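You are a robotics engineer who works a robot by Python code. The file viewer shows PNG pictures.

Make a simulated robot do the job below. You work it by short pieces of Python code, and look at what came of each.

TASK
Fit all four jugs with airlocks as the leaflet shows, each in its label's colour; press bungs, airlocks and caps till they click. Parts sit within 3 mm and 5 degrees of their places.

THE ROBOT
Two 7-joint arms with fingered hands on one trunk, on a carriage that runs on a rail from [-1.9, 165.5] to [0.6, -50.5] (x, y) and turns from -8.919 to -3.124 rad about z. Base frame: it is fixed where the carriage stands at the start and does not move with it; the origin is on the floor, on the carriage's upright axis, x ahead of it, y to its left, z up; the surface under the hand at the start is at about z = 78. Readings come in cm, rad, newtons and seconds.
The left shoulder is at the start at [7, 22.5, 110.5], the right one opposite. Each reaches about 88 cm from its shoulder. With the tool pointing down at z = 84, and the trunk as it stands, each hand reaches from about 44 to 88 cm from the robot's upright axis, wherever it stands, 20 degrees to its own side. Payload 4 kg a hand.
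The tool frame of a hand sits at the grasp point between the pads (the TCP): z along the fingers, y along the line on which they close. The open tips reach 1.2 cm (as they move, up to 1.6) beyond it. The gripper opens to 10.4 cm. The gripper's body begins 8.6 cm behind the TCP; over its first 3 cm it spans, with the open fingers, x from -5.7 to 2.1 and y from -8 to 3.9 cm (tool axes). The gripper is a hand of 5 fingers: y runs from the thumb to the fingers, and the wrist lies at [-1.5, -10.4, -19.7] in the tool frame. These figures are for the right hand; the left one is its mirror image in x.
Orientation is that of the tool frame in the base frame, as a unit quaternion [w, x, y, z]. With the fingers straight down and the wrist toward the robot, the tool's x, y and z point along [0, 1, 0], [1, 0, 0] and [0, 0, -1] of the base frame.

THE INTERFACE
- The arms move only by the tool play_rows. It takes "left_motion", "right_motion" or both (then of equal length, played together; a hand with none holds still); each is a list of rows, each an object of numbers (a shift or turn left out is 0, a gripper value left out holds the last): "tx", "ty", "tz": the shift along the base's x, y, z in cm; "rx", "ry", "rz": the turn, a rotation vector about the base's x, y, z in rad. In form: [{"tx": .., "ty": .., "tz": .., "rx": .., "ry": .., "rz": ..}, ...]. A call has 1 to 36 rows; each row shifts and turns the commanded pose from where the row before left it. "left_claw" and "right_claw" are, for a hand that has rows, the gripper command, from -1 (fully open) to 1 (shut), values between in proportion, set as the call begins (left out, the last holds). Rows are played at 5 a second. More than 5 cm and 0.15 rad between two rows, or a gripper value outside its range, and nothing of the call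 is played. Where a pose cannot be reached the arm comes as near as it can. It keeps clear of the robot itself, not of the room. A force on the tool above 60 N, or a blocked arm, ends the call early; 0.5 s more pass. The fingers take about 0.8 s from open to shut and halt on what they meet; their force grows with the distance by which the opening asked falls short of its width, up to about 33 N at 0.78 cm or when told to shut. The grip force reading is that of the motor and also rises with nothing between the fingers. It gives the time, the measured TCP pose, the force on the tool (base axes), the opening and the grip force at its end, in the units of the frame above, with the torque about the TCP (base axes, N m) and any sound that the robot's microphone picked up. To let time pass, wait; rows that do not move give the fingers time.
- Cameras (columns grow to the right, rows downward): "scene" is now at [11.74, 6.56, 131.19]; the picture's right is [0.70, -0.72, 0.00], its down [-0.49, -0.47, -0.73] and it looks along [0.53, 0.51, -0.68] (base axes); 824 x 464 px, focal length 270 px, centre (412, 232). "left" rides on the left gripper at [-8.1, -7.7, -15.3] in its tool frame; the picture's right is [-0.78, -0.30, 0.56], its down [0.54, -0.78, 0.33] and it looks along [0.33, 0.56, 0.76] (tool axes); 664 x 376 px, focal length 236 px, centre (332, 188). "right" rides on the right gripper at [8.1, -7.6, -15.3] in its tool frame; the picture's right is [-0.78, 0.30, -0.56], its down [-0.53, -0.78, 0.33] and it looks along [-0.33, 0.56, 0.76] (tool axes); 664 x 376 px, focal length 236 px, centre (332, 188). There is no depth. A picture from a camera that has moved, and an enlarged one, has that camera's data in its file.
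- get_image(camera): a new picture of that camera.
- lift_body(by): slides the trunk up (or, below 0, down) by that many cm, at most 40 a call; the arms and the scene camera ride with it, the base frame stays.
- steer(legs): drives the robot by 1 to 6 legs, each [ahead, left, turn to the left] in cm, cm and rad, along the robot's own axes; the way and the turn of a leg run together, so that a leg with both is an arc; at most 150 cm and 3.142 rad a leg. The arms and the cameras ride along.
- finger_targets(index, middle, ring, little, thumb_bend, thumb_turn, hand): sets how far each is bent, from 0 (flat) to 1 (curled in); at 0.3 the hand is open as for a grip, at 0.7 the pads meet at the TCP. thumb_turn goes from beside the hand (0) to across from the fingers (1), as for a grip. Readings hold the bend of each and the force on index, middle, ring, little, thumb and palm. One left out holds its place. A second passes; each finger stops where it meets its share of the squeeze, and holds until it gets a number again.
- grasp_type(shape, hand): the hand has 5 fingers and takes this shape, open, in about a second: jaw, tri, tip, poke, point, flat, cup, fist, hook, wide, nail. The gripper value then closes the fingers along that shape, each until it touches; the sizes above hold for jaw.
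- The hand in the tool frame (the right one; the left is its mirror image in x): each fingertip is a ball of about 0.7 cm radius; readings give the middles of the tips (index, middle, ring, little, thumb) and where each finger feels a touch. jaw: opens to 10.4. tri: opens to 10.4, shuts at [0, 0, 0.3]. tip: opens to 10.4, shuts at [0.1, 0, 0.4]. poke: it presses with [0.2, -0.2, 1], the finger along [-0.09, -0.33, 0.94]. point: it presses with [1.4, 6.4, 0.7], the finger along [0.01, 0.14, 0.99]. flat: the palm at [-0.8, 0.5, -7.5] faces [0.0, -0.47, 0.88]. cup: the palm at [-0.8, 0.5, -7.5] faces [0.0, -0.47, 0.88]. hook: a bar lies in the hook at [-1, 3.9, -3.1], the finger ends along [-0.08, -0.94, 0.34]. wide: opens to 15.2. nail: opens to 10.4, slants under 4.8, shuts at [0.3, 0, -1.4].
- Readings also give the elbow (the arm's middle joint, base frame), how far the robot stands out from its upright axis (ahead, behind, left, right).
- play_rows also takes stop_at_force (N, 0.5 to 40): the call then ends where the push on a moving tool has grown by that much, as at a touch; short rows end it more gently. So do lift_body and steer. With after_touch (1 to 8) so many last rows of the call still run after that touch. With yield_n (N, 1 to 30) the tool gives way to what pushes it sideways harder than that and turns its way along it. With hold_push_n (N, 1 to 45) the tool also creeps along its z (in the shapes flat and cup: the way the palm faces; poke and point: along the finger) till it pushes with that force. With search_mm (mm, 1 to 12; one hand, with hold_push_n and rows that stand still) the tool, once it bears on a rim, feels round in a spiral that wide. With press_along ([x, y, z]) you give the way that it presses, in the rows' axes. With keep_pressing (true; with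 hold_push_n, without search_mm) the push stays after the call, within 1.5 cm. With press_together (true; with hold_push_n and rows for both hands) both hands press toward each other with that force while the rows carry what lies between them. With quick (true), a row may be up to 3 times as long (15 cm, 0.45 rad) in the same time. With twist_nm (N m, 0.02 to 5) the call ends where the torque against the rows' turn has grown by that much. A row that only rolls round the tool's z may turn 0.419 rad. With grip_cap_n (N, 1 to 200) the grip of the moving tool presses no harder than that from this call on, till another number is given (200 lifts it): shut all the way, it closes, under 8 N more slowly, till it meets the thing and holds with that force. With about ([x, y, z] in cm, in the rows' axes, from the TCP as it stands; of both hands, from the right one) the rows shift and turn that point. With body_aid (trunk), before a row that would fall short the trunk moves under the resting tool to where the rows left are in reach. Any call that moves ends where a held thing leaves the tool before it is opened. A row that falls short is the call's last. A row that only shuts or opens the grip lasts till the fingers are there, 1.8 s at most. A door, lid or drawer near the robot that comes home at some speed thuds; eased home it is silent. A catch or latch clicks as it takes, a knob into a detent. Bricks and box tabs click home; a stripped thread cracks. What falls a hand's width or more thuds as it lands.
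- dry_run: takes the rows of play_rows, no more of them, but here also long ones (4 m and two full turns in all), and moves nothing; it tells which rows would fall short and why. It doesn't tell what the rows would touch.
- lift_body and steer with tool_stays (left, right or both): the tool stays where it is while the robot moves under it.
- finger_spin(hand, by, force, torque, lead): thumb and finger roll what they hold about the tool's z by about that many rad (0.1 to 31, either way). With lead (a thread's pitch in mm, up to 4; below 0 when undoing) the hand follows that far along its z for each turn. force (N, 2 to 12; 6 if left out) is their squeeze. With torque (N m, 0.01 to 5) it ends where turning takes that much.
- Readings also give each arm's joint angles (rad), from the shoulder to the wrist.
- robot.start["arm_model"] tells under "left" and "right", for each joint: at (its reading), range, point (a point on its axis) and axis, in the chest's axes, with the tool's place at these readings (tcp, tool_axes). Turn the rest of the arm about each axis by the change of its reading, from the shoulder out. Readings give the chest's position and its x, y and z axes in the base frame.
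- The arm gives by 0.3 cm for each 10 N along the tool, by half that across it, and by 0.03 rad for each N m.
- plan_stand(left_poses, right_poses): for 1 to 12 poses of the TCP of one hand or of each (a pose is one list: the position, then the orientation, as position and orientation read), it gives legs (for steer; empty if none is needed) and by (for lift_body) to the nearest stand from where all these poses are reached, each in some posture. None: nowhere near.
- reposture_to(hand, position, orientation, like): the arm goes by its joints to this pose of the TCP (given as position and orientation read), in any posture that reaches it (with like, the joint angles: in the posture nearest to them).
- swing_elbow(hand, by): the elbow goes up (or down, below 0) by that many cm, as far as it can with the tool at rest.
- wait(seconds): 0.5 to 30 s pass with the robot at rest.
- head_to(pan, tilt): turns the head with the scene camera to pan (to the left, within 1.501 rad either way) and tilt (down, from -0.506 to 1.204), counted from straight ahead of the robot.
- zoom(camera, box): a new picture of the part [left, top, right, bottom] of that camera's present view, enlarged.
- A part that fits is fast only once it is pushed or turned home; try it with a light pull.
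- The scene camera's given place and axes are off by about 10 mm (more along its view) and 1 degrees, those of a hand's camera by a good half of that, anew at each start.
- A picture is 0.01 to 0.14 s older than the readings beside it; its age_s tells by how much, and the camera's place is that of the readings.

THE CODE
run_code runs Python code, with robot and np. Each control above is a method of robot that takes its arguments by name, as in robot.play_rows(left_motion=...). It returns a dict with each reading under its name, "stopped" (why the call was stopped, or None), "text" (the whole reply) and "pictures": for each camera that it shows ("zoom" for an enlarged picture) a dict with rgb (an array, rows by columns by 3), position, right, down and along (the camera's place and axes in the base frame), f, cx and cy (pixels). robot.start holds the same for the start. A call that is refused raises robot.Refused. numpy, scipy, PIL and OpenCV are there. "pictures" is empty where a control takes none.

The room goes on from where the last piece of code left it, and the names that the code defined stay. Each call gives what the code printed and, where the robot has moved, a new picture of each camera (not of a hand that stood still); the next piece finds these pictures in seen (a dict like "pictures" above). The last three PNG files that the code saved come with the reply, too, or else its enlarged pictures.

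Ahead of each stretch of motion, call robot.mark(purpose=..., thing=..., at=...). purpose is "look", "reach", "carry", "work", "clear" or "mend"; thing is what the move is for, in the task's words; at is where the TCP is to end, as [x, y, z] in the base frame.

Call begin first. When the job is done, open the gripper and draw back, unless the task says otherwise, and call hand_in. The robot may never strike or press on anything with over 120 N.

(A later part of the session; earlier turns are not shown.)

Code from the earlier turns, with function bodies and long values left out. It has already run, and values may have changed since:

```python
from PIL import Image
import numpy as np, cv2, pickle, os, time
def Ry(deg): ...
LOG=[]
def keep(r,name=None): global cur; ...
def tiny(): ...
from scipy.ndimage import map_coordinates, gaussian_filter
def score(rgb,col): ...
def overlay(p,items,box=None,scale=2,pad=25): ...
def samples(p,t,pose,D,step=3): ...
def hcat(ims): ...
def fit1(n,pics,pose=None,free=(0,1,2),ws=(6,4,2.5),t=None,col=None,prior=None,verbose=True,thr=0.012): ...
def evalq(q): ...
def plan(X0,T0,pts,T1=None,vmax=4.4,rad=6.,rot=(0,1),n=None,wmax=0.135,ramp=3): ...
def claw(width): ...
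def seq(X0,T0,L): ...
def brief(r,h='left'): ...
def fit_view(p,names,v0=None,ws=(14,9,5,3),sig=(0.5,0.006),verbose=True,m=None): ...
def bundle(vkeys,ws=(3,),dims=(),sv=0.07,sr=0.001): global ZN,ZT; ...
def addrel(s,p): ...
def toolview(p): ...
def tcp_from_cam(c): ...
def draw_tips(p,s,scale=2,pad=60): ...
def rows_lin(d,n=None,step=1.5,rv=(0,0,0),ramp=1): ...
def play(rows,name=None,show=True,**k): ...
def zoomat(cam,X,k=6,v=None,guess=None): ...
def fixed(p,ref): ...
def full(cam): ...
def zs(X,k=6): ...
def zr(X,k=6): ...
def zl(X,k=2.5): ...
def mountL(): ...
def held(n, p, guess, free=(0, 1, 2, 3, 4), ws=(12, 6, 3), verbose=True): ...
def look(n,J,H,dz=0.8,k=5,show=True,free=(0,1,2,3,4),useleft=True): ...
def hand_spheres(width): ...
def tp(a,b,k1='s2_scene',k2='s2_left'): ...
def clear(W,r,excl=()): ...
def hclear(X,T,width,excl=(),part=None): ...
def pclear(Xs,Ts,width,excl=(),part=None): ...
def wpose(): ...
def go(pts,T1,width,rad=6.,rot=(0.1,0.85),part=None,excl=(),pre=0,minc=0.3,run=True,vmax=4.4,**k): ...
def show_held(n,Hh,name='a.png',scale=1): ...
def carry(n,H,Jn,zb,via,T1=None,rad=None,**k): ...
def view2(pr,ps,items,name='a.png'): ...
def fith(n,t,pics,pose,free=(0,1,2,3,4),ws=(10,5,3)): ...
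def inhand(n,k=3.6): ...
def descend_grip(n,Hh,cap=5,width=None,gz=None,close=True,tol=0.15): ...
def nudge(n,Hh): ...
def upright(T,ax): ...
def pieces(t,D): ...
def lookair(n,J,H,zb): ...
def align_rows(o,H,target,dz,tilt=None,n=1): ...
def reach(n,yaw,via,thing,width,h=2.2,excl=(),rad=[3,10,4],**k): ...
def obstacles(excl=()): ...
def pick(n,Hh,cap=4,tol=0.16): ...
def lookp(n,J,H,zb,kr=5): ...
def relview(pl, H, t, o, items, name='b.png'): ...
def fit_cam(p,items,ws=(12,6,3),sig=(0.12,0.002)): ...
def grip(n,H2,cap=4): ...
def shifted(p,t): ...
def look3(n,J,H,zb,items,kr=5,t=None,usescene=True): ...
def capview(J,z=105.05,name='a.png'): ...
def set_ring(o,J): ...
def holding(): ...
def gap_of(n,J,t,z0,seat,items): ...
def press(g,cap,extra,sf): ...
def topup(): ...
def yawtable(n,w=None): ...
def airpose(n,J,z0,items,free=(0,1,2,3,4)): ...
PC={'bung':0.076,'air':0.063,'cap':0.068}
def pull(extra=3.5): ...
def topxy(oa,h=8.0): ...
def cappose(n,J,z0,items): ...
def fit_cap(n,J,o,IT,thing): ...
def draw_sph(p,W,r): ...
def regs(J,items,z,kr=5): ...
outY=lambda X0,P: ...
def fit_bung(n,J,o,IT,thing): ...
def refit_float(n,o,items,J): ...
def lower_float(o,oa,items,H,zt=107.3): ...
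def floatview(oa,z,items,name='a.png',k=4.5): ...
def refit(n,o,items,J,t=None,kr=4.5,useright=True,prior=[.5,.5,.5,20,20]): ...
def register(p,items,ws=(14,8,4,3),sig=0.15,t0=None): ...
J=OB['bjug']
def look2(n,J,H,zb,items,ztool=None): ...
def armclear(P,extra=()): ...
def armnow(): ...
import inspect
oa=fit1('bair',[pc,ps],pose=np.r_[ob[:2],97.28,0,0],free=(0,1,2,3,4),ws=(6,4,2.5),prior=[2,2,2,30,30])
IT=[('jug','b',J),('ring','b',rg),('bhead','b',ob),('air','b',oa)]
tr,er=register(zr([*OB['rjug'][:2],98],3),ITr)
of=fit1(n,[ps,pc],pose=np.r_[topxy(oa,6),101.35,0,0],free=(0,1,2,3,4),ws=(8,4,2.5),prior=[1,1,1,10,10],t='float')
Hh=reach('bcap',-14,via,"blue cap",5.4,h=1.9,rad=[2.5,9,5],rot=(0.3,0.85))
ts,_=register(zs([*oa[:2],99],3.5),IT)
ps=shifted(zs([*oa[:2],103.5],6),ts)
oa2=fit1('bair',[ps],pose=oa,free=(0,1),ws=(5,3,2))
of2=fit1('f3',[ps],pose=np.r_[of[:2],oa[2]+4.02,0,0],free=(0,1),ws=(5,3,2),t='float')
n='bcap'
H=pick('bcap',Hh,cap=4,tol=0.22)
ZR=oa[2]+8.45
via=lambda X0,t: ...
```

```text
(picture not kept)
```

```python
robot.mark(purpose="carry",thing="blue cap",at=[43.7,55.4,106.3])
T1=upright(Ry(-16),H['ax']);X0,T0=wpose();tgt=np.r_[J[:2],ZR+0.9]-T1@H['pos']
rows,Xs,Ts=plan(X0,T0,via(X0,tgt)+[tgt],T1,rad=[3,10,2.5],rot=(0.3,0.85),vmax=4.4)
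for X,T in zip(Xs,Ts): print(np.round(X,1),hclear(X,T,4.7,[n],('cap',H['pos'])))
r=carry(n,H,'bjug',ZR+0.9,via,T1=T1,rad=[3,10,2.5],excl=[n],rot=(0.3,0.85))
```

```text
[52.2 71.  80.1] (1.2505272080623455, 'rimR/0')
[52.2 71.1 81.2] (1.5085478575595586, 'rimR/0')
[52.2 71.1 83.6] (3.031203194210194, 'rimR/35')
[52.2 71.3 87.1] (5.367496385751062, 'bjugtop/29')
[52.2 71.5 91.2] (5.6752482034020435, 'bjugtop/29')
[52.2 71.7 95.3] (7.428352580205862, 'bjugtop/29')
[52.1 71.9 99.4] (10.36968448167348, 'bjugtop/29')
[ 51.9  71.8 103.5] (10.726227076559704, 'rjugtop/3')
[ 51.1  70.5 107.2] (9.927480758066114, 'rjugtop/1')
[ 49.6  67.6 109.6] (8.180196958767135, 'rjugtop/0')
[ 47.9  64.  110.3] (6.234278608962748, 'bjugtop/35')
[ 46.1  60.3 110.4] (3.49567296172891, 'bjugtop/35')
[ 44.5  57.1 110.5] (3.2297152681239796, 'bjugtop/36')
[ 43.8  55.6 109.2] (1.8409309955986355, 'bjugtop/31')
[ 43.7  55.5 108. ] (0.674711653599668, 'bjugtop/31')
rows 14 clearance (0.67, 'bjugtop/31', 13) every row is in reach
t=343.6 stop=None pos=[43.92, 55.27, 108.03] yaw=-16.1 z-axis=[-0.002 -0.017 -1.   ] F=[-0.3, 0.2, -0.4] w=3.98 ff=[2.1, 1.6, 0.1, 0.0, 3.6, 0.0] elbow=[46.26, 89.3, 123.55] q=[1.665, 0.508, -1.415, 2.204, 1.103, -1.745, 1.641] chest=[-0.76, 65.15, 120.58] {'left_touch': [[-0.81, 2.12, 0.38], [0.83, 2.1, 0.45], None, None, [-0.06, -2.41, 0.29]]}
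at 344 s; pictures: scene, left
```

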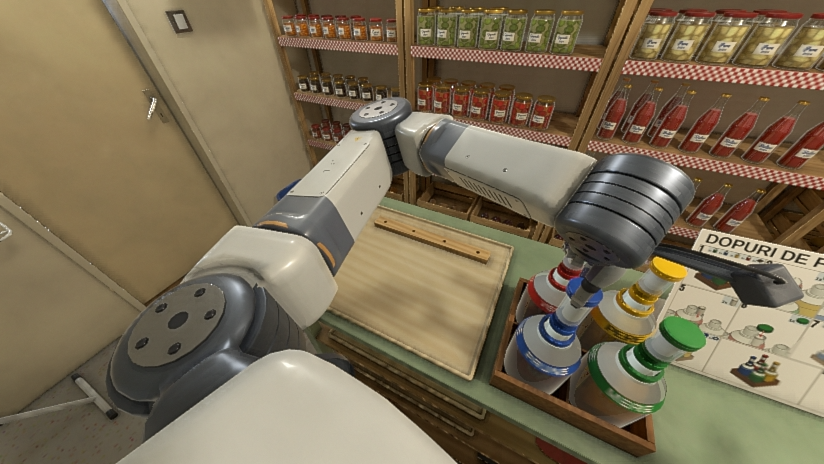

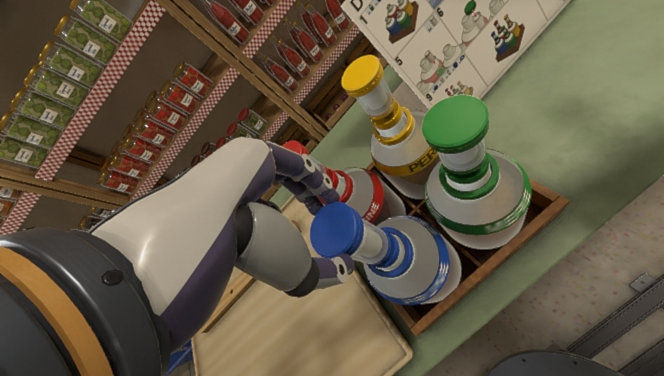

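```python
o,H=look2(n,J,H,ZR,IT)
print(o[:3]-np.r_[topxy(oa,8.4),ZR],np.degrees(o[3:]))
ts,_=register(zs([*oa[:2],99],3.5),IT);ps=shifted(zs([*oa[:2],105],6),ts)
pl=zl(np.r_[oa[:2],102],2.6);pc=fit_cam(pl,IT);pl2=zl(np.r_[oa[:2],103.5],6);pc2=dict(pl2)
for k_ in ('position','right','down','along'): pc2[k_]=pc[k_]
oa2=fit1('bair',[ps,pc2],pose=oa,free=(0,1),ws=(5,3,2))
of2=fit1('f3',[ps,pc2],pose=np.r_[of[:2],oa[2]+4.02,0,0],free=(0,1,2),ws=(6,4,2),t='float')
print('float vs cup',of2[:2]-topxy(oa2,6),of2[2]-oa[2])
pr=shifted(zr([*oa[:2],107],4),tr)
Image.fromarray(hcat([overlay(pc2,[('float',of2),('air',oa2)],box=[130,0,560,376],scale=2),overlay(ps,[('float',of2),('air',oa2),('cap',o)],box=[250,64,580,440],scale=2)])).save('b.png')
Image.fromarray(hcat([cv2.resize(pc2['rgb'][:,130:560],None,fx=2,fy=2,interpolation=cv2.INTER_CUBIC),overlay(pr,[('cap',o),('air',oa2)],box=[170,0,500,376],scale=2)[::-1,::-1]])).save('c.png')
```

```text
reg scene [0.143 0.053 0.024] 0.46
bcap in tool [-0.052 -0.204  1.393] axis tilt deg [0.077 1.379] n 140 med 0.24
left cam corr [ 0.065  0.079 -0.067] [ 0.048 -0.128 -0.011] med 0.64 465
bcap [ 43.733  55.551 106.455] tilt [-0.374  0.01 ] n [141, 142] med 0.49
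two cams [0.216 0.045 0.748] left only [ 0.126 -0.011  0.868] [-0.692  1.264] left+arm z [ 0.085 -0.033  0.937]
[0.117 0.085 0.825] [-0.533  0.637]
left cam corr [ 0.071  0.073 -0.072] [ 0.054 -0.119 -0.012] med 0.6 477
bair [43.549 55.492 97.257] tilt [ 0.316 -0.081] n [247, 269] med 0.6
f3 [ 43.293  55.218 101.554] tilt [0. 0.] n [11] med 0.17
float vs cup [-0.247 -0.242] 4.297392590072462
at 344 s; pictures: a.png, b.png, c.png
```

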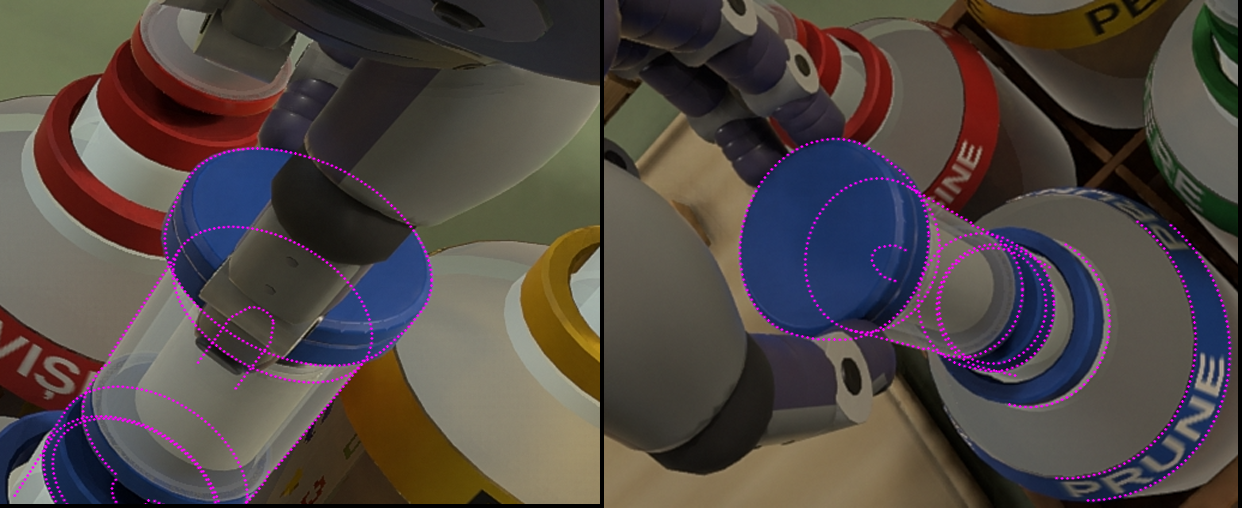

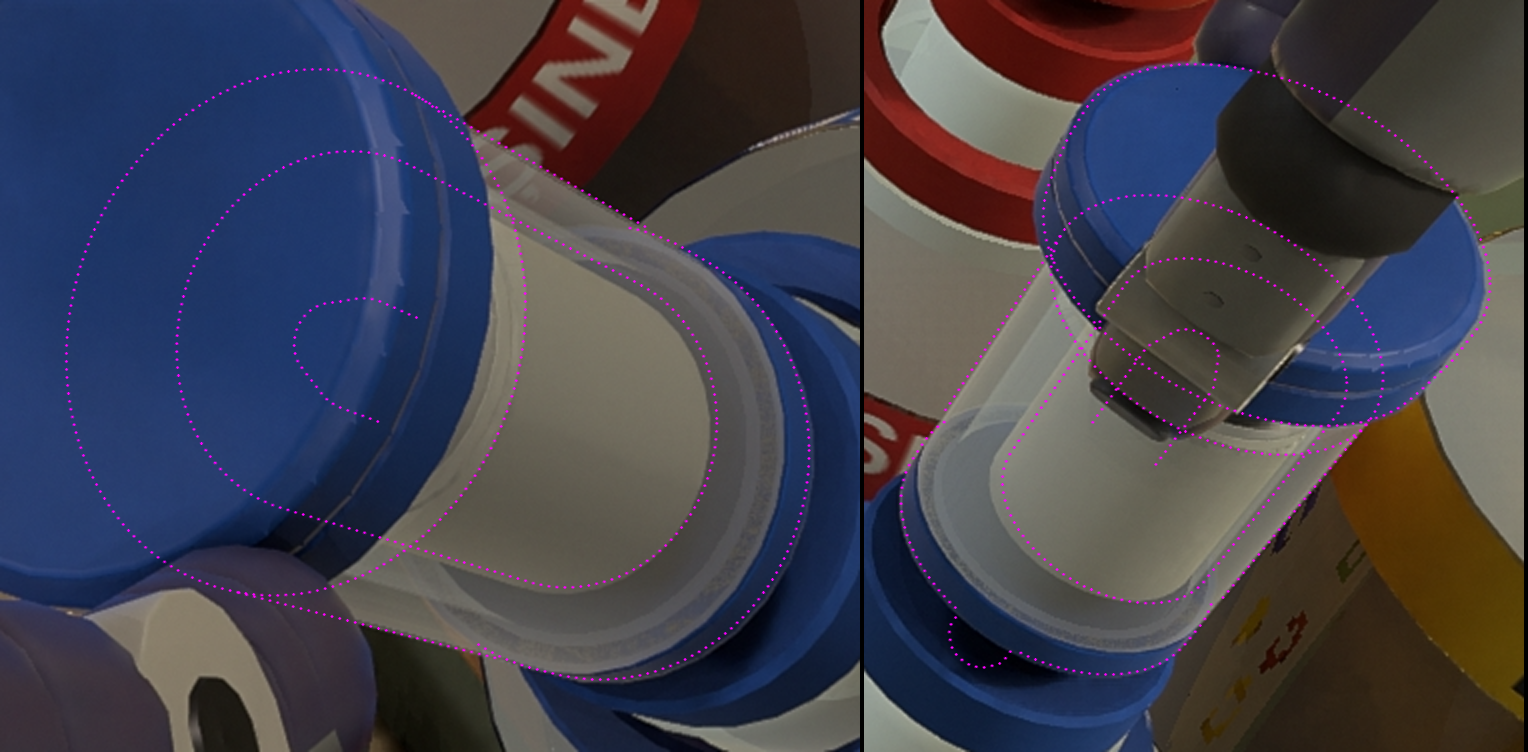

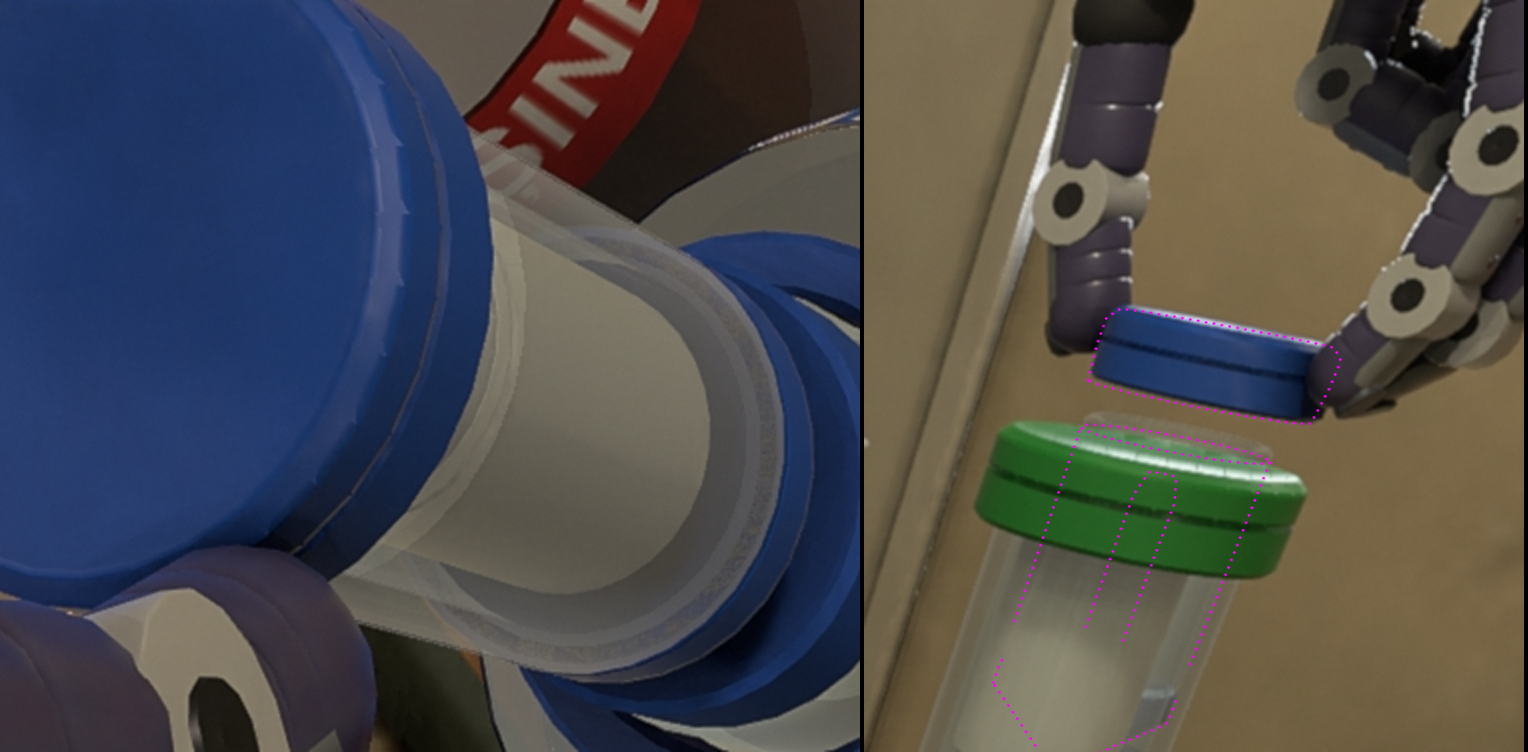

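```python
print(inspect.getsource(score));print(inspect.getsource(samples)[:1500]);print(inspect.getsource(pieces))
for thr in (0.006,0.003,0.0015):
    for pics,nm in (([ps,pc2],'both'),):
        q=fit1('f3',pics,pose=np.r_[of[:2],oa[2]+4.02,0,0],free=(0,1,2),ws=(6,4,2),t='float',thr=thr)
        print(thr,nm,'float vs cup',q[:2]-topxy(oa2,6),q[2]-oa[2])
Image.fromarray(hcat([overlay(pc2,[('float',q),('air',oa2)],box=[130,0,560,376],scale=2),overlay(ps,[('float',q),('air',oa2)],box=[250,64,580,440],scale=2)])).save('b.png')
```

```text
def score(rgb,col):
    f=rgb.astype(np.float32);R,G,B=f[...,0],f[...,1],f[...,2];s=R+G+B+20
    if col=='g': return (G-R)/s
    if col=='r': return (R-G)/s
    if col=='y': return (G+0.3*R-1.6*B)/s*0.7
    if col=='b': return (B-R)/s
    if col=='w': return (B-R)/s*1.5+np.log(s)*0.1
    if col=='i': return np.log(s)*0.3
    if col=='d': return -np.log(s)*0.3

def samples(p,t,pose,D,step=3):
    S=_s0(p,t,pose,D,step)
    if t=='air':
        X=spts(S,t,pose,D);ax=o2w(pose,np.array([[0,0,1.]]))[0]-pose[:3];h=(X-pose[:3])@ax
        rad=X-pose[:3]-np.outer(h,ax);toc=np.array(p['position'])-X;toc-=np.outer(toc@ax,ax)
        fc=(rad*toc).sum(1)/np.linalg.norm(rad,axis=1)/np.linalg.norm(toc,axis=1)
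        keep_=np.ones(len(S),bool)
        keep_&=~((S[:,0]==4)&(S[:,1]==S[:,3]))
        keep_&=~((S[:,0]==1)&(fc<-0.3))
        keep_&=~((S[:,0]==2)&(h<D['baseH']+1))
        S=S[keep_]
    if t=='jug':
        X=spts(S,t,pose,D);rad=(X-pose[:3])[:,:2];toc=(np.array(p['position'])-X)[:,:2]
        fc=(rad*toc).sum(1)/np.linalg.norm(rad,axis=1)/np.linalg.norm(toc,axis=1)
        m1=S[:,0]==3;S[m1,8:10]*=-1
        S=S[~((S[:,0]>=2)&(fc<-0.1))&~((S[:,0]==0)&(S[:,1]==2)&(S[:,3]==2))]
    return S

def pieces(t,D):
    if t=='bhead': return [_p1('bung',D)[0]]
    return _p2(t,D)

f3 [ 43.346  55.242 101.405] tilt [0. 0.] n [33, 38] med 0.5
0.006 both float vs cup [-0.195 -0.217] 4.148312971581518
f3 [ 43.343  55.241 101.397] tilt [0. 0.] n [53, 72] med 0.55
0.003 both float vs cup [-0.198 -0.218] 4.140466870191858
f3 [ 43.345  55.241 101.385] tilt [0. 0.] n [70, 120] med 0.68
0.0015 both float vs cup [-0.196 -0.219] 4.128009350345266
at 344 s; pictures: b.png
```

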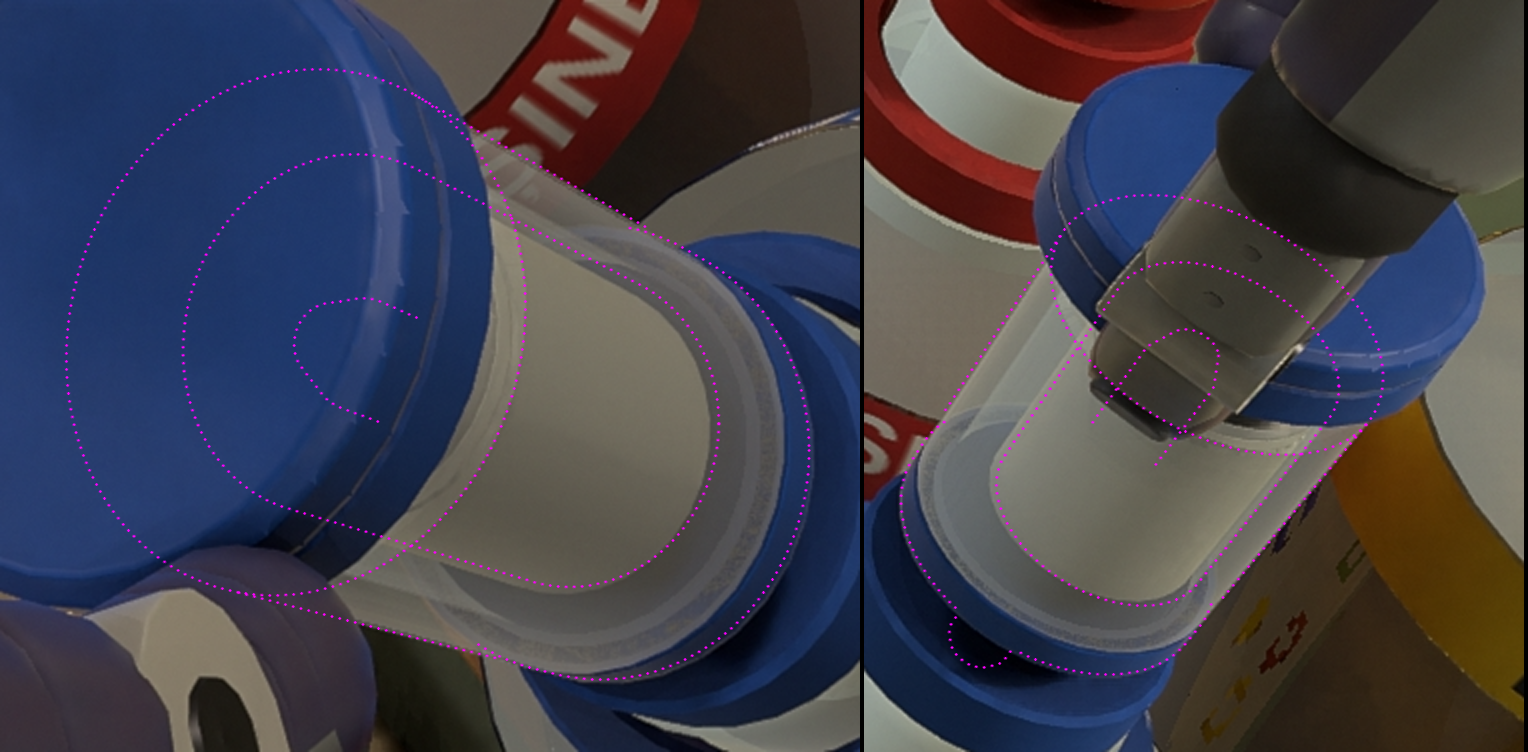

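```python
def prj(p,X):
    d=np.atleast_2d(X)-np.array(p['position']);z=d@np.array(p['along'])
    return np.c_[p['cx']+p['f']*(d@np.array(p['right']))/z,p['cy']+p['f']*(d@np.array(p['down']))/z]
def prof(p,oa,h0,h1):
    c=np.r_[topxy(oa,(h0+h1)/2),0];v=c[:2]-np.array(p['position'])[:2];dist=np.linalg.norm(v);v/=dist;lat=np.array([-v[1],v[0],0])
    s=np.arange(-2.4,2.4,0.01);g=p['rgb'].astype(float).sum(2);out=[]
    for h in np.linspace(h0,h1,25):
        X=np.r_[topxy(oa,h),oa[2]+h]+np.outer(s,lat);uv=prj(p,X)
        out.append(map_coordinates(g,[uv[:,1]-0.5,uv[:,0]-0.5],order=1,mode='nearest'))
    return s,np.array(out),lat[:2],dist
import matplotlib
```

```text
Traceback (most recent call last):
  File "code150", line 11, in <module>
    import matplotlib
ModuleNotFoundError: No module named 'matplotlib'
at 344 s; pictures: none, as the robot has not moved
```

```python
def strip(p,oa,h0=1.5,h1=8.5,S=130):
    c=topxy(oa,5);v=c-np.array(p['position'])[:2];dist=np.linalg.norm(v);v/=dist;lat=np.array([-v[1],v[0],0])
    s=np.arange(2.5,-2.5,-1/S);hs=np.arange(h1,h0,-1/S*1.5)
    X=np.array([np.r_[topxy(oa,h),oa[2]+h] for h in hs])[:,None,:]+s[None,:,None]*lat
    uv=prj(p,X.reshape(-1,3)).reshape(len(hs),len(s),2).astype(np.float32)
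    im=cv2.remap(p['rgb'],uv[...,0]-0.5,uv[...,1]-0.5,cv2.INTER_CUBIC)
    return im,s,hs,lat[:2],dist
def edges(p,oa,h0,h1):
    im,s,hs,lat,dist=strip(p,oa,h0,h1);g=np.log(im.astype(float).sum(2)+20).mean(0);dg=np.gradient(gaussian_filter(g,1.5))
    from scipy.signal import find_peaks
    pk,_=find_peaks(np.abs(dg),height=0.002)
    return [(round(float(s[i]),2),round(float(dg[i]*100),1)) for i in pk],lat,dist
ims=[]
for p in (ps,pc2):
    im,s,hs,lat,dist=strip(p,oa2);im=im.copy()
    for R_ in (1.3,1.9):
        k_=R_/np.sqrt(1-(R_/dist)**2)
        for sg in (-1,1):
            j=int(round((2.5-sg*k_)*130));im[::8,j]=(255,0,255)
    ims.append(im);print(lat,dist)
    for h0,h1 in ((4.3,5.0),(5.0,5.7),(5.7,6.4)): print(h0,edges(p,oa2,h0,h1)[0])
Image.fromarray(hcat(ims)).save('a.png')
```

```text
[0.337 0.942] 34.03523602314685
4.3 [(1.92, -0.3), (1.87, 5.7), (1.82, -1.3), (1.76, -0.8), (1.65, -0.3), (1.61, -0.4), (1.56, 2.6), (1.5, -0.6), (1.44, -0.3), (1.42, -0.3), (1.35, -0.4), (1.31, -0.4), (1.24, -0.3), (1.16, -0.6), (1.12, 4.6), (1.07, -0.8), (1.01, -0.4), (0.88, -0.3), (0.8, -0.3), (0.65, -0.3), (0.47, -0.3), (0.33, -0.2), (-0.09, -0.2), (-0.32, -0.2), (-0.34, -0.2), (-0.39, -0.3), (-0.45, -0.2), (-0.69, 0.2), (-0.78, 0.3), (-0.84, 0.3), (-0.91, 0.2), (-0.95, 0.2), (-1.02, 0.2), (-1.12, 0.4), (-1.16, 0.4), (-1.22, 0.5), (-1.28, 0.6), (-1.39, 0.7), (-1.44, 0.9), (-1.48, -2.7), (-1.52, 1.0), (-1.58, -3.4), (-1.65, 0.3), (-1.85, 1.4), (-1.91, -18.5), (-1.95, 1.7), (-2.01, 0.8), (-2.05, -0.2), (-2.18, -0.6), (-2.22, -0.6), (-2.27, -0.7), (-2.35, 0.3)]
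5.0 [(1.92, -0.3), (1.87, 5.8), (1.82, -1.5), (1.75, -0.6), (1.68, -0.2), (1.61, -0.3), (1.56, 2.4), (1.51, -0.6), (1.4, -0.3), (1.31, -0.3), (1.12, 2.2), (1.07, -0.8), (1.0, -0.4), (0.91, -0.3), (0.82, -0.4), (0.68, -0.2), (0.63, -0.2), (0.51, -0.3), (0.47, -0.2), (0.4, -0.3), (0.28, -0.2), (0.22, -0.2), (0.08, -0.2), (-0.06, -0.2), (-0.31, -0.2), (-0.38, -0.2), (-0.5, -0.2), (-0.69, 0.3), (-0.78, 0.3), (-0.86, 0.4), (-0.96, 0.3), (-1.02, 0.3), (-1.08, 0.2), (-1.17, 0.5), (-1.28, 0.5), (-1.4, 0.4), (-1.45, 0.9), (-1.48, -2.4), (-1.52, 1.0), (-1.58, -3.6), (-1.68, 0.4), (-1.85, 1.5), (-1.91, -20.6), (-1.97, -2.9), (-2.05, 10.0), (-2.09, -1.1), (-2.14, 0.4), (-2.2, -0.4), (-2.27, -0.5), (-2.32, -0.2), (-2.37, 0.2), (-2.45, -0.3)]
5.7 [(1.92, -0.3), (1.87, 5.8), (1.82, -1.3), (1.76, -0.7), (1.6, -0.3), (1.55, 2.5), (1.51, -0.8), (1.43, -0.2), (1.15, -0.3), (1.11, 2.6), (1.07, -1.0), (1.0, -0.5), (0.91, -0.3), (0.78, -1.8), (0.68, -5.0), (0.52, -0.7), (0.46, -0.9), (0.41, -1.1), (0.35, -0.6), (0.29, -0.2), (0.2, -0.4), (0.14, -0.8), (0.1, -0.6), (0.02, -0.4), (-0.03, 0.5), (-0.08, 0.2), (-0.12, 0.6), (-0.17, 0.6), (-0.24, 1.4), (-0.33, 2.7), (-0.42, 0.3), (-0.5, 1.7), (-0.63, 0.4), (-0.77, 0.4), (-0.82, 0.3), (-0.87, 0.3), (-0.91, 0.3), (-0.96, 0.3), (-0.99, 0.3), (-1.05, 0.4), (-1.15, 0.4), (-1.19, 0.4), (-1.27, 0.4), (-1.39, 0.5), (-1.45, 0.8), (-1.48, -2.1), (-1.52, 1.1), (-1.58, -3.9), (-1.64, 0.4), (-1.72, 0.4), (-1.79, 0.8), (-1.85, 1.8), (-1.91, -24.5), (-1.95, 4.5), (-1.99, -2.6), (-2.03, 6.2), (-2.08, -0.7), (-2.15, 0.2), (-2.22, -0.6), (-2.27, 0.4), (-2.31, -0.5), (-2.39, 0.3), (-2.44, -0.5), (-2.48, 0.2)]
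[-0.471  0.882] 11.154067604486801
4.3 [(2.46, 1.0), (2.43, -0.3), (2.36, 1.4), (2.28, 1.0), (2.18, 1.4), (2.1, 1.7), (2.03, 1.3), (1.94, 13.0), (1.87, -0.2), (1.82, -0.8), (1.77, -0.3), (1.66, -1.1), (1.6, 2.8), (1.52, -0.7), (1.46, -1.3), (1.4, -1.0), (1.34, -1.4), (1.3, 5.3), (1.25, -0.8), (1.19, -0.5), (1.15, -0.4), (1.12, -0.4), (1.06, -0.3), (0.98, -0.3), (0.88, -0.2), (0.82, -0.2), (0.69, 0.3), (0.58, 0.4), (0.54, 0.4), (0.45, 0.4), (0.33, 0.3), (0.23, 0.3), (0.11, 0.3), (0.01, 0.4), (-0.02, 0.4), (-0.08, 0.3), (-0.11, 0.3), (-0.17, 0.2), (-0.24, 0.2), (-0.32, 0.2), (-0.39, 0.3), (-0.48, 0.3), (-1.32, 0.3), (-1.37, -4.4), (-1.41, 1.2), (-1.48, 0.7), (-1.52, -0.5), (-1.58, -2.9), (-1.62, 0.3), (-1.78, 0.7), (-1.84, 0.4), (-1.92, -25.8), (-1.96, 2.3), (-2.05, 0.5), (-2.18, 0.3), (-2.25, 0.5), (-2.33, 0.5), (-2.42, 0.6), (-2.47, 0.6)]
5.0 [(2.47, -0.4), (2.42, -0.9), (2.34, -0.8), (2.28, -0.6), (2.2, -0.7), (2.08, -1.3), (2.04, -1.2), (1.99, 0.4), (1.94, 21.0), (1.86, -0.2), (1.82, -1.0), (1.78, -0.5), (1.7, -0.7), (1.64, -0.3), (1.59, 3.3), (1.52, -0.3), (1.48, -0.9), (1.37, -0.4), (1.29, 1.9), (1.25, -0.7), (1.18, -0.3), (1.13, -0.3), (0.98, -0.3), (0.89, -0.3), (0.85, -0.6), (0.79, -0.4), (0.74, -0.4), (0.68, -0.7), (0.63, -0.5), (0.53, -0.4), (0.46, -0.2), (0.38, 0.3), (0.26, 0.4), (0.15, 0.2), (0.1, 0.3), (-0.02, 0.2), (-0.05, 0.2), (-0.12, 0.6), (-0.17, 0.5), (-0.23, 0.6), (-0.29, 0.6), (-0.37, 0.5), (-0.42, 0.5), (-0.49, 0.5), (-0.56, 0.5), (-0.63, 0.7), (-0.67, 0.8), (-0.73, 0.7), (-0.83, 0.9), (-1.2, -0.2), (-1.34, 0.2), (-1.38, -3.9), (-1.42, 0.6), (-1.48, 0.9), (-1.52, -0.5), (-1.58, -3.9), (-1.63, 0.9), (-1.68, 0.8), (-1.72, 0.7), (-1.81, 0.6), (-1.93, -18.8), (-1.97, 1.2), (-2.02, -1.1), (-2.05, -0.8), (-2.16, 5.3), (-2.25, 0.8), (-2.32, -6.0), (-2.48, 10.0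)]
5.7 [(2.48, 0.3), (2.38, 0.2), (2.25, 0.2), (2.15, 0.2), (2.04, 0.5), (1.97, -1.6), (1.93, 5.3), (1.85, 1.3), (1.8, 0.8), (1.75, 0.8), (1.68, -1.0), (1.59, 2.9), (1.55, -2.4), (1.5, -2.2), (1.43, -1.4), (1.33, -1.0), (1.25, -1.3), (1.17, -1.0), (1.09, -0.9), (1.05, -0.7), (1.0, -0.9), (0.92, -0.2), (0.81, 0.6), (0.77, 0.5), (0.71, 0.4), (0.65, 0.5), (0.55, 0.4), (0.46, 0.5), (0.18, 0.4), (0.13, 0.2), (-0.08, 0.3), (-0.12, 0.4), (-0.18, 0.2), (-0.25, 0.3), (-0.29, 0.3), (-0.42, 0.2), (-0.57, 0.2), (-0.68, 0.3), (-0.93, 0.8), (-0.98, 0.5), (-1.04, 0.8), (-1.1, 0.6), (-1.18, 1.4), (-1.25, 1.0), (-1.3, 1.1), (-1.34, 1.0), (-1.38, -1.8), (-1.42, 0.9), (-1.49, 1.5), (-1.58, -2.6), (-1.63, 0.8), (-1.68, 0.7), (-1.78, 0.7), (-1.82, 0.6), (-1.89, -3.4), (-1.93, -6.4), (-2.05, -6.2), (-2.18, 9.1), (-2.34, -9.1), (-2.48, 5.7)]
at 344 s; pictures: a.png
```

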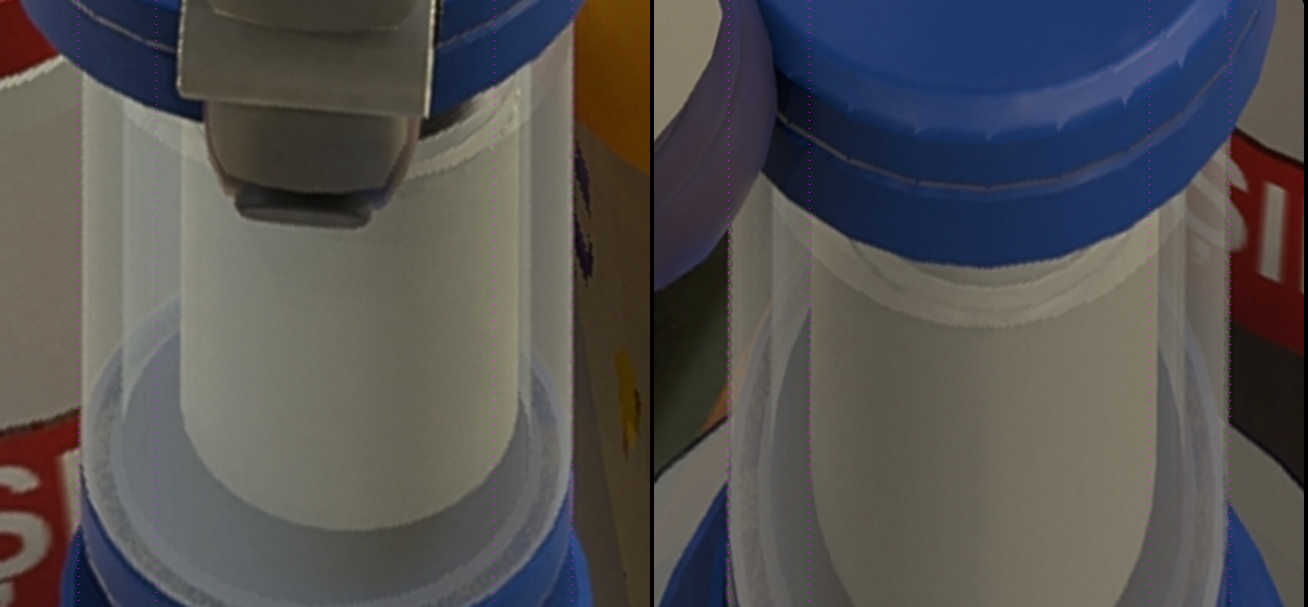

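```python
pr2=shifted(zr([*oa[:2],107],4),tr)
oc=fit1(n,[ps,pc],pose=o,free=(0,1,2,3,4),ws=(6,4,2.5),prior=[2,2,2,20,20],t='cap')
print(oc[:3]-np.r_[topxy(oa2,8.4),ZR])
ocr=fit1(n,[pr2],pose=oc,free=(0,2,4),ws=(6,4,2.5),prior=[2,2,2,10,10],t='cap')
print(ocr[:3]-np.r_[topxy(oa2,8.4),ZR])
for p in (ps,pc2):
    print([e for e in edges(p,oa2,9.6,10.1)[0] if abs(e[1])>3])
Image.fromarray(overlay(pr2,[('cap',ocr),('air',oa2)],box=[230,100,440,290],scale=4)[::-1,::-1]).save('a.png')
```

```text
bcap [ 43.737  55.547 106.448] tilt [-0.242 -0.025] n [138, 141] med 0.48
[0.199 0.101 0.741]
bcap [ 43.729  55.547 106.455] tilt [-0.242  2.052] n [51] med 0.35
[0.192 0.101 0.749]
[(2.47, -7.0), (1.08, 4.9), (1.02, 3.5), (-0.85, -7.4), (-0.95, 3.9), (-0.98, -5.7), (-2.12, 6.9)]
[(2.35, 4.8), (2.31, -10.8), (2.1, 3.8), (-2.03, -12.0), (-2.12, -12.2)]
at 344 s; pictures: a.png
```

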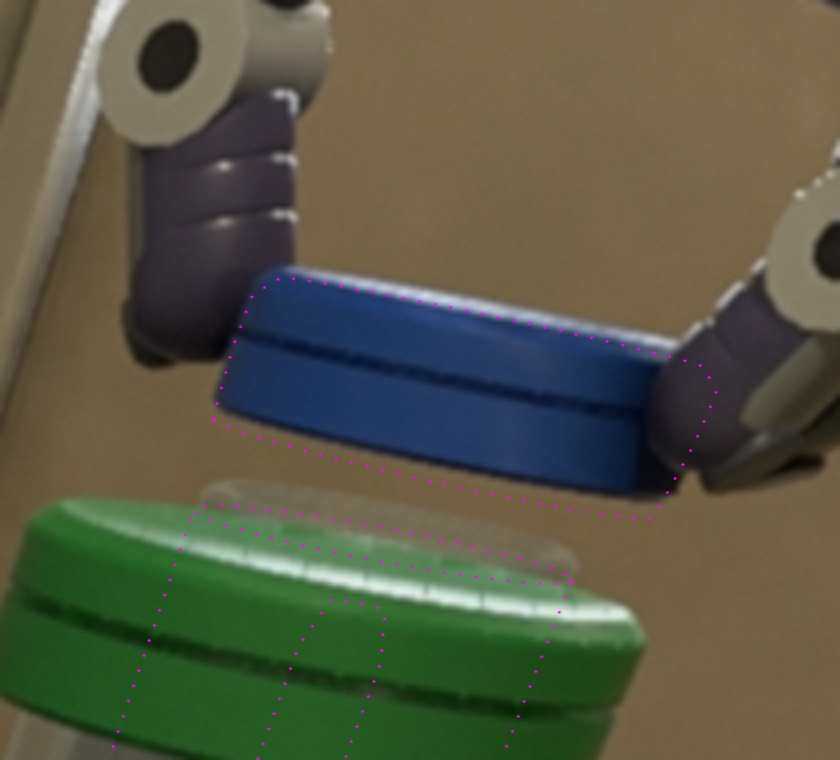

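```python
robot.mark(purpose="work",thing="blue cap",at=[43.7,55.2,106.3])
z0=cur['left_position'][2];h=0.78
r=play(rows_lin([-0.21,-0.09,-(h-0.3)],1)+rows_lin([0,0,-0.72],3,ramp=0),stop_at_force=3)
def capb(zg):
    ts,_=register(zs([*oa[:2],99],3.5),IT);ps=shifted(zs([*oa[:2],105],6),ts)
    pl=zl(np.r_[oa[:2],102],2.6);pc=fit_cam(pl,IT)
    oc=fit1(n,[ps,pc],pose=np.r_[topxy(oa2,8.4),zg,0,0],free=(0,1,2,3,4),ws=(8,4,2.5),prior=[2,2,2,20,20],t='cap')
    print('cap vs rim',oc[:3]-np.r_[topxy(oa2,8.4),ZR]);pr=shifted(zr([*oa[:2],106],4),tr)
    Image.fromarray(hcat([overlay(pc,[('cap',oc)],box=[130,0,480,376],scale=1.4),overlay(ps,[('cap',oc)],box=[250,64,580,440],scale=1.4),overlay(pr,[('cap',oc)],box=[170,0,500,376],scale=1.4)[::-1,::-1]])).save('a.png')
    return oc
oc=capb(ZR+h-(z0-r['left_position'][2]))
```

```text
t=344.8 stop=None pos=[43.74, 55.3, 106.79] yaw=-16.3 z-axis=[-0.002 -0.017 -1.   ] F=[0.5, -0.7, -0.6] w=3.98 ff=[2.3, 1.7, 0.0, 0.0, 3.5, 0.0] elbow=[46.32, 89.36, 123.2] q=[1.642, 0.508, -1.433, 2.217, 1.073, -1.74, 1.656] chest=[-0.76, 65.13, 120.58] {'left_touch': [[-0.73, 2.06, 0.55], [0.81, 2.15, 0.4], None, None, [-0.1, -2.42, 0.24]]}
left cam corr [ 0.095  0.162 -0.137] [ 0.114 -0.175 -0.001] med 0.66 518
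bcap [ 43.516  55.471 105.258] tilt [-0.796  0.71 ] n [134, 140] med 0.52
cap vs rim [-0.022  0.025 -0.449]
at 345 s; pictures: scene, left, a.png
```

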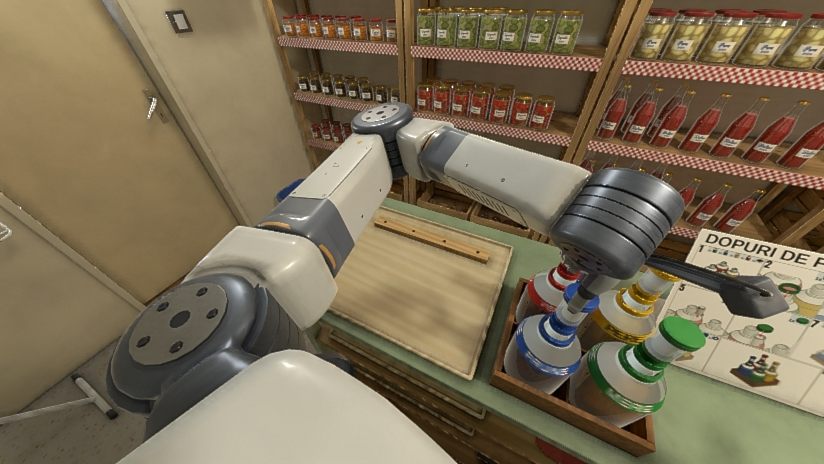

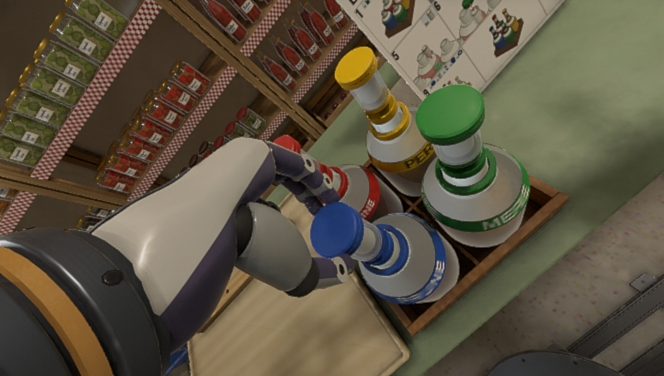

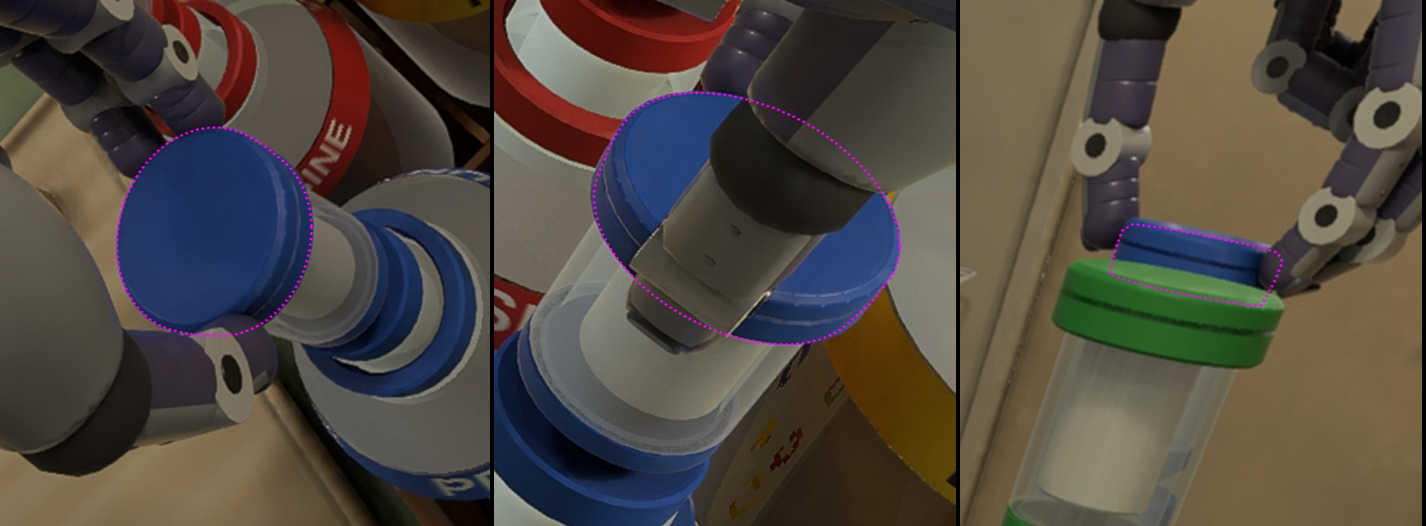

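```python
r=press(0.37,14,0.85,16)
oc=capb(ZR-0.8)
if r.get('heard')=='snap':
    r=pull();ok=topup();print(ok,cur['left_mean force'])
    oc=capb(ZR-0.8)
```

```text
t=346.5 stop=None pos=[43.66, 55.22, 106.33] yaw=-16.3 z-axis=[ 0.006 -0.025 -1.   ] F=[0.4, 1.3, 14.5] w=3.85 ff=[8.1, 7.1, 0.0, 0.1, 14.1, 0.0] elbow=[46.35, 89.44, 122.54] q=[1.628, 0.508, -1.442, 2.222, 1.045, -1.733, 1.663] chest=[-0.82, 65.1, 120.59] {'left_mean force': [0.43, 0.86, 14.19], 'left_touch': [[-0.81, 2.06, 0.42], [0.86, 1.91, 0.32], None, None, [-0.11, -2.38, 0.31]], 'heard': 'snap'}
left cam corr [ 0.085 -0.039 -0.094] [-0.029 -0.15  -0.031] med 0.6 524
bcap [ 43.517  55.439 104.989] tilt [ 1.343 -1.294] n [123, 137] med 0.34
cap vs rim [-0.021 -0.006 -0.718]
t=347.8 stop=None pos=[43.89, 55.28, 106.93] yaw=-16.3 z-axis=[ 0.    -0.017 -1.   ] F=[-1.7, 0.4, -0.1] w=3.72 ff=[6.8, 5.7, 0.0, 0.0, 13.2, 0.1] elbow=[46.47, 89.42, 122.86] q=[1.639, 0.508, -1.428, 2.213, 1.072, -1.742, 1.649] chest=[-0.82, 65.14, 120.5] {'left_mean force': [-0.63, 0.1, -1.21], 'left_touch': [[-0.81, 2.17, 0.4], [0.81, 1.96, 0.3], None, None, [-0.13, -2.46, 0.3]], 'heard': 'pop'}
t=348.5 stop=None pos=[43.83, 55.32, 106.9] yaw=-16.3 z-axis=[-0.001 -0.016 -1.   ] F=[0.1, -0.5, -0.3] w=3.72 ff=[7.1, 6.0, 0.0, 0.0, 13.0, 0.0] elbow=[46.29, 89.35, 123.15] q=[1.641, 0.506, -1.426, 2.211, 1.075, -1.744, 1.649] chest=[-0.83, 65.14, 120.5] {'left_mean force': [-0.38, 0.1, -0.65], 'left_touch': [[-0.84, 2.07, 0.42], [0.78, 2.05, 0.26], None, None, [-0.1, -2.42, 0.38]]}
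False [-0.38, 0.1, -0.65]
left cam corr [-0.038  0.15  -0.159] [ 0.074 -0.082  0.008] med 0.65 517
bcap [ 43.464  55.452 105.47 ] tilt [1.163 5.93 ] n [103, 92] med 0.38
cap vs rim [-0.074  0.006 -0.237]
at 349 s; pictures: scene, a.png
```

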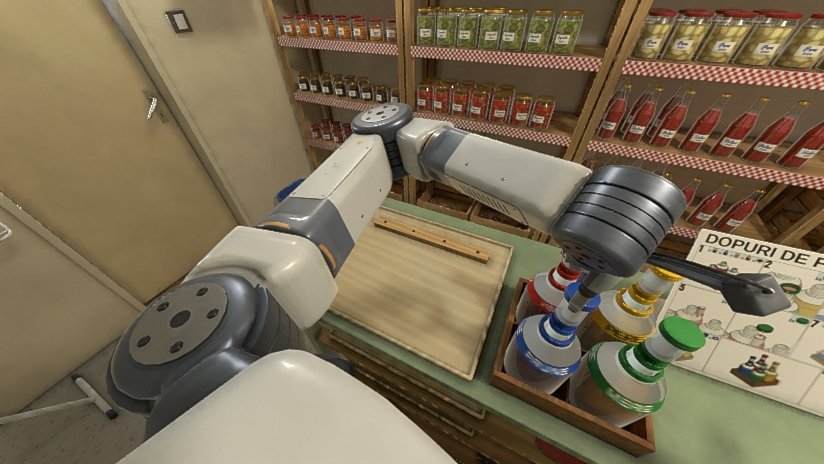

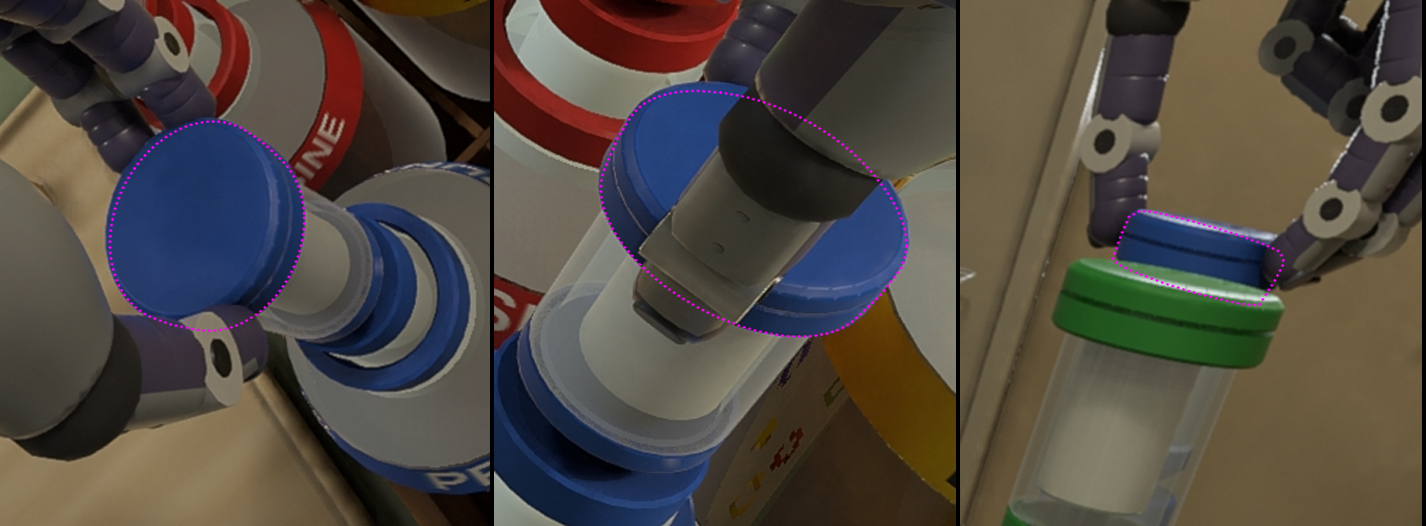

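```python
print(PC)
for c in LOG:
    p=c.get('left_position')
    if p is None: continue
    if 105.5<p[2]<107.2 and 3.5<c['left_width']<4.3:
        print(c['clock'],p,c['left_wrist_force'],c.get('left_mean force'),c['left_width'],c['left_finger forces'][:5],c.get('heard'),c['stopped'])
ts,_=register(zs([*oa[:2],96],3.5),IT[:3]);ps=shifted(zs([*oa[:2],103],6),ts)
pl=zl(np.r_[oa[:2],102],2.6);pc=fit_cam(pl,IT[:3])
oa3=fit1('bair',[ps,pc],pose=oa,free=(0,1,2),ws=(6,4,2))
print(oa3[:3]-oa[:3])
oc=fit1(n,[ps,pc],pose=np.r_[topxy(oa2,8.4),105.55,0,0],free=(0,1,2,3,4),ws=(8,5,3,2.5),prior=[2,2,2,20,20],t='cap')
H4=held(n,pl,(H['pos'],H['o'][3:]))
Image.fromarray(hcat([overlay(pc,[('cap',oc),('air',oa3)],box=[130,0,480,376],scale=1.9),overlay(ps,[('cap',oc),('air',oa3)],box=[250,20,620,440],scale=1.7)])).save('a.png')
```

```text
{'bung': 0.07, 'air': 0.068, 'cap': 0.073}
92.4 [43.84, 42.57, 106.69] [-0.2, -0.6, -0.3] None 4.02 [1.7, 1.6, 0.0, 0.0, 3.6] None None
94.2 [43.85, 42.58, 106.24] [-1.2, -1.0, 11.3] [-0.71, -0.24, 12.24] 3.75 [6.5, 7.9, 0.0, 0.0, 14.9] snap None
95.4 [43.85, 42.7, 106.34] [-0.8, -1.0, -2.1] [-1.63, -1.05, -0.84] 3.68 [6.4, 6.6, 0.1, 0.0, 13.4] None None
96.1 [43.59, 42.68, 106.41] [-1.1, -0.5, -4.2] [-0.74, -0.33, -3.58] 3.68 [6.4, 6.1, 0.1, 0.0, 12.9] None None
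176.7 [56.27, 55.34, 106.73] [-0.2, 1.0, -0.7] None 4.06 [2.1, 2.3, 0.0, 0.0, 4.3] None None
178.5 [56.28, 55.27, 106.36] [0.0, -0.6, 12.5] [0.73, -0.73, 12.83] 3.79 [9.4, 9.0, 0.1, 0.1, 15.4] snap None
179.7 [56.25, 55.43, 106.5] [-0.6, -0.5, -1.4] [-0.85, -0.56, -1.49] 3.79 [7.3, 7.5, 0.0, 0.0, 14.3] None None
180.5 [56.25, 55.42, 106.54] [-1.7, 0.0, -4.7] [-1.16, -0.17, -4.41] 3.72 [6.8, 6.5, 0.0, 0.0, 13.9] None None
262.9 [56.52, 42.67, 106.98] [-0.7, -0.7, 2.0] None 3.9 [2.5, 1.8, 0.0, 0.0, 4.6] None None
264.9 [56.32, 42.62, 106.15] [0.0, -0.6, 10.8] [-0.23, 0.09, 10.85] 3.77 [7.2, 7.5, 0.0, 0.0, 14.9] snap None
266.1 [56.47, 42.56, 106.52] [-1.1, 0.7, -2.0] [-1.41, 1.3, -1.04] 3.76 [6.7, 6.2, 0.0, 0.0, 14.4] None None
266.8 [56.48, 42.56, 106.57] [-1.3, 0.0, -5.0] [-1.42, 1.09, -4.42] 3.75 [6.8, 5.9, 0.0, 0.0, 13.7] None None
344.8 [43.74, 55.3, 106.79] [0.5, -0.7, -0.6] None 3.98 [2.3, 1.7, 0.0, 0.0, 3.5] None None
346.5 [43.66, 55.22, 106.33] [0.4, 1.3, 14.5] [0.43, 0.86, 14.19] 3.85 [8.1, 7.1, 0.0, 0.1, 14.1] snap None
347.8 [43.89, 55.28, 106.93] [-1.7, 0.4, -0.1] [-0.63, 0.1, -1.21] 3.72 [6.8, 5.7, 0.0, 0.0, 13.2] pop None
348.5 [43.83, 55.32, 106.9] [0.1, -0.5, -0.3] [-0.38, 0.1, -0.65] 3.72 [7.1, 6.0, 0.0, 0.0, 13.0] None None
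left cam corr [-0.041  0.163 -0.131] [ 0.049 -0.081  0.012] med 0.57 415
bair [43.57  55.476 97.265] tilt [ 0.316 -0.081] n [229, 118] med 0.61
[-0.004 -0.003  0.008]
bcap [ 43.562  55.446 105.56 ] tilt [ 0.616 -0.051] n [129, 133] med 0.43
bcap in tool [-0.062 -0.217  1.378] axis tilt deg [-1.696  0.865] n 135 med 0.2
at 349 s; pictures: a.png
```

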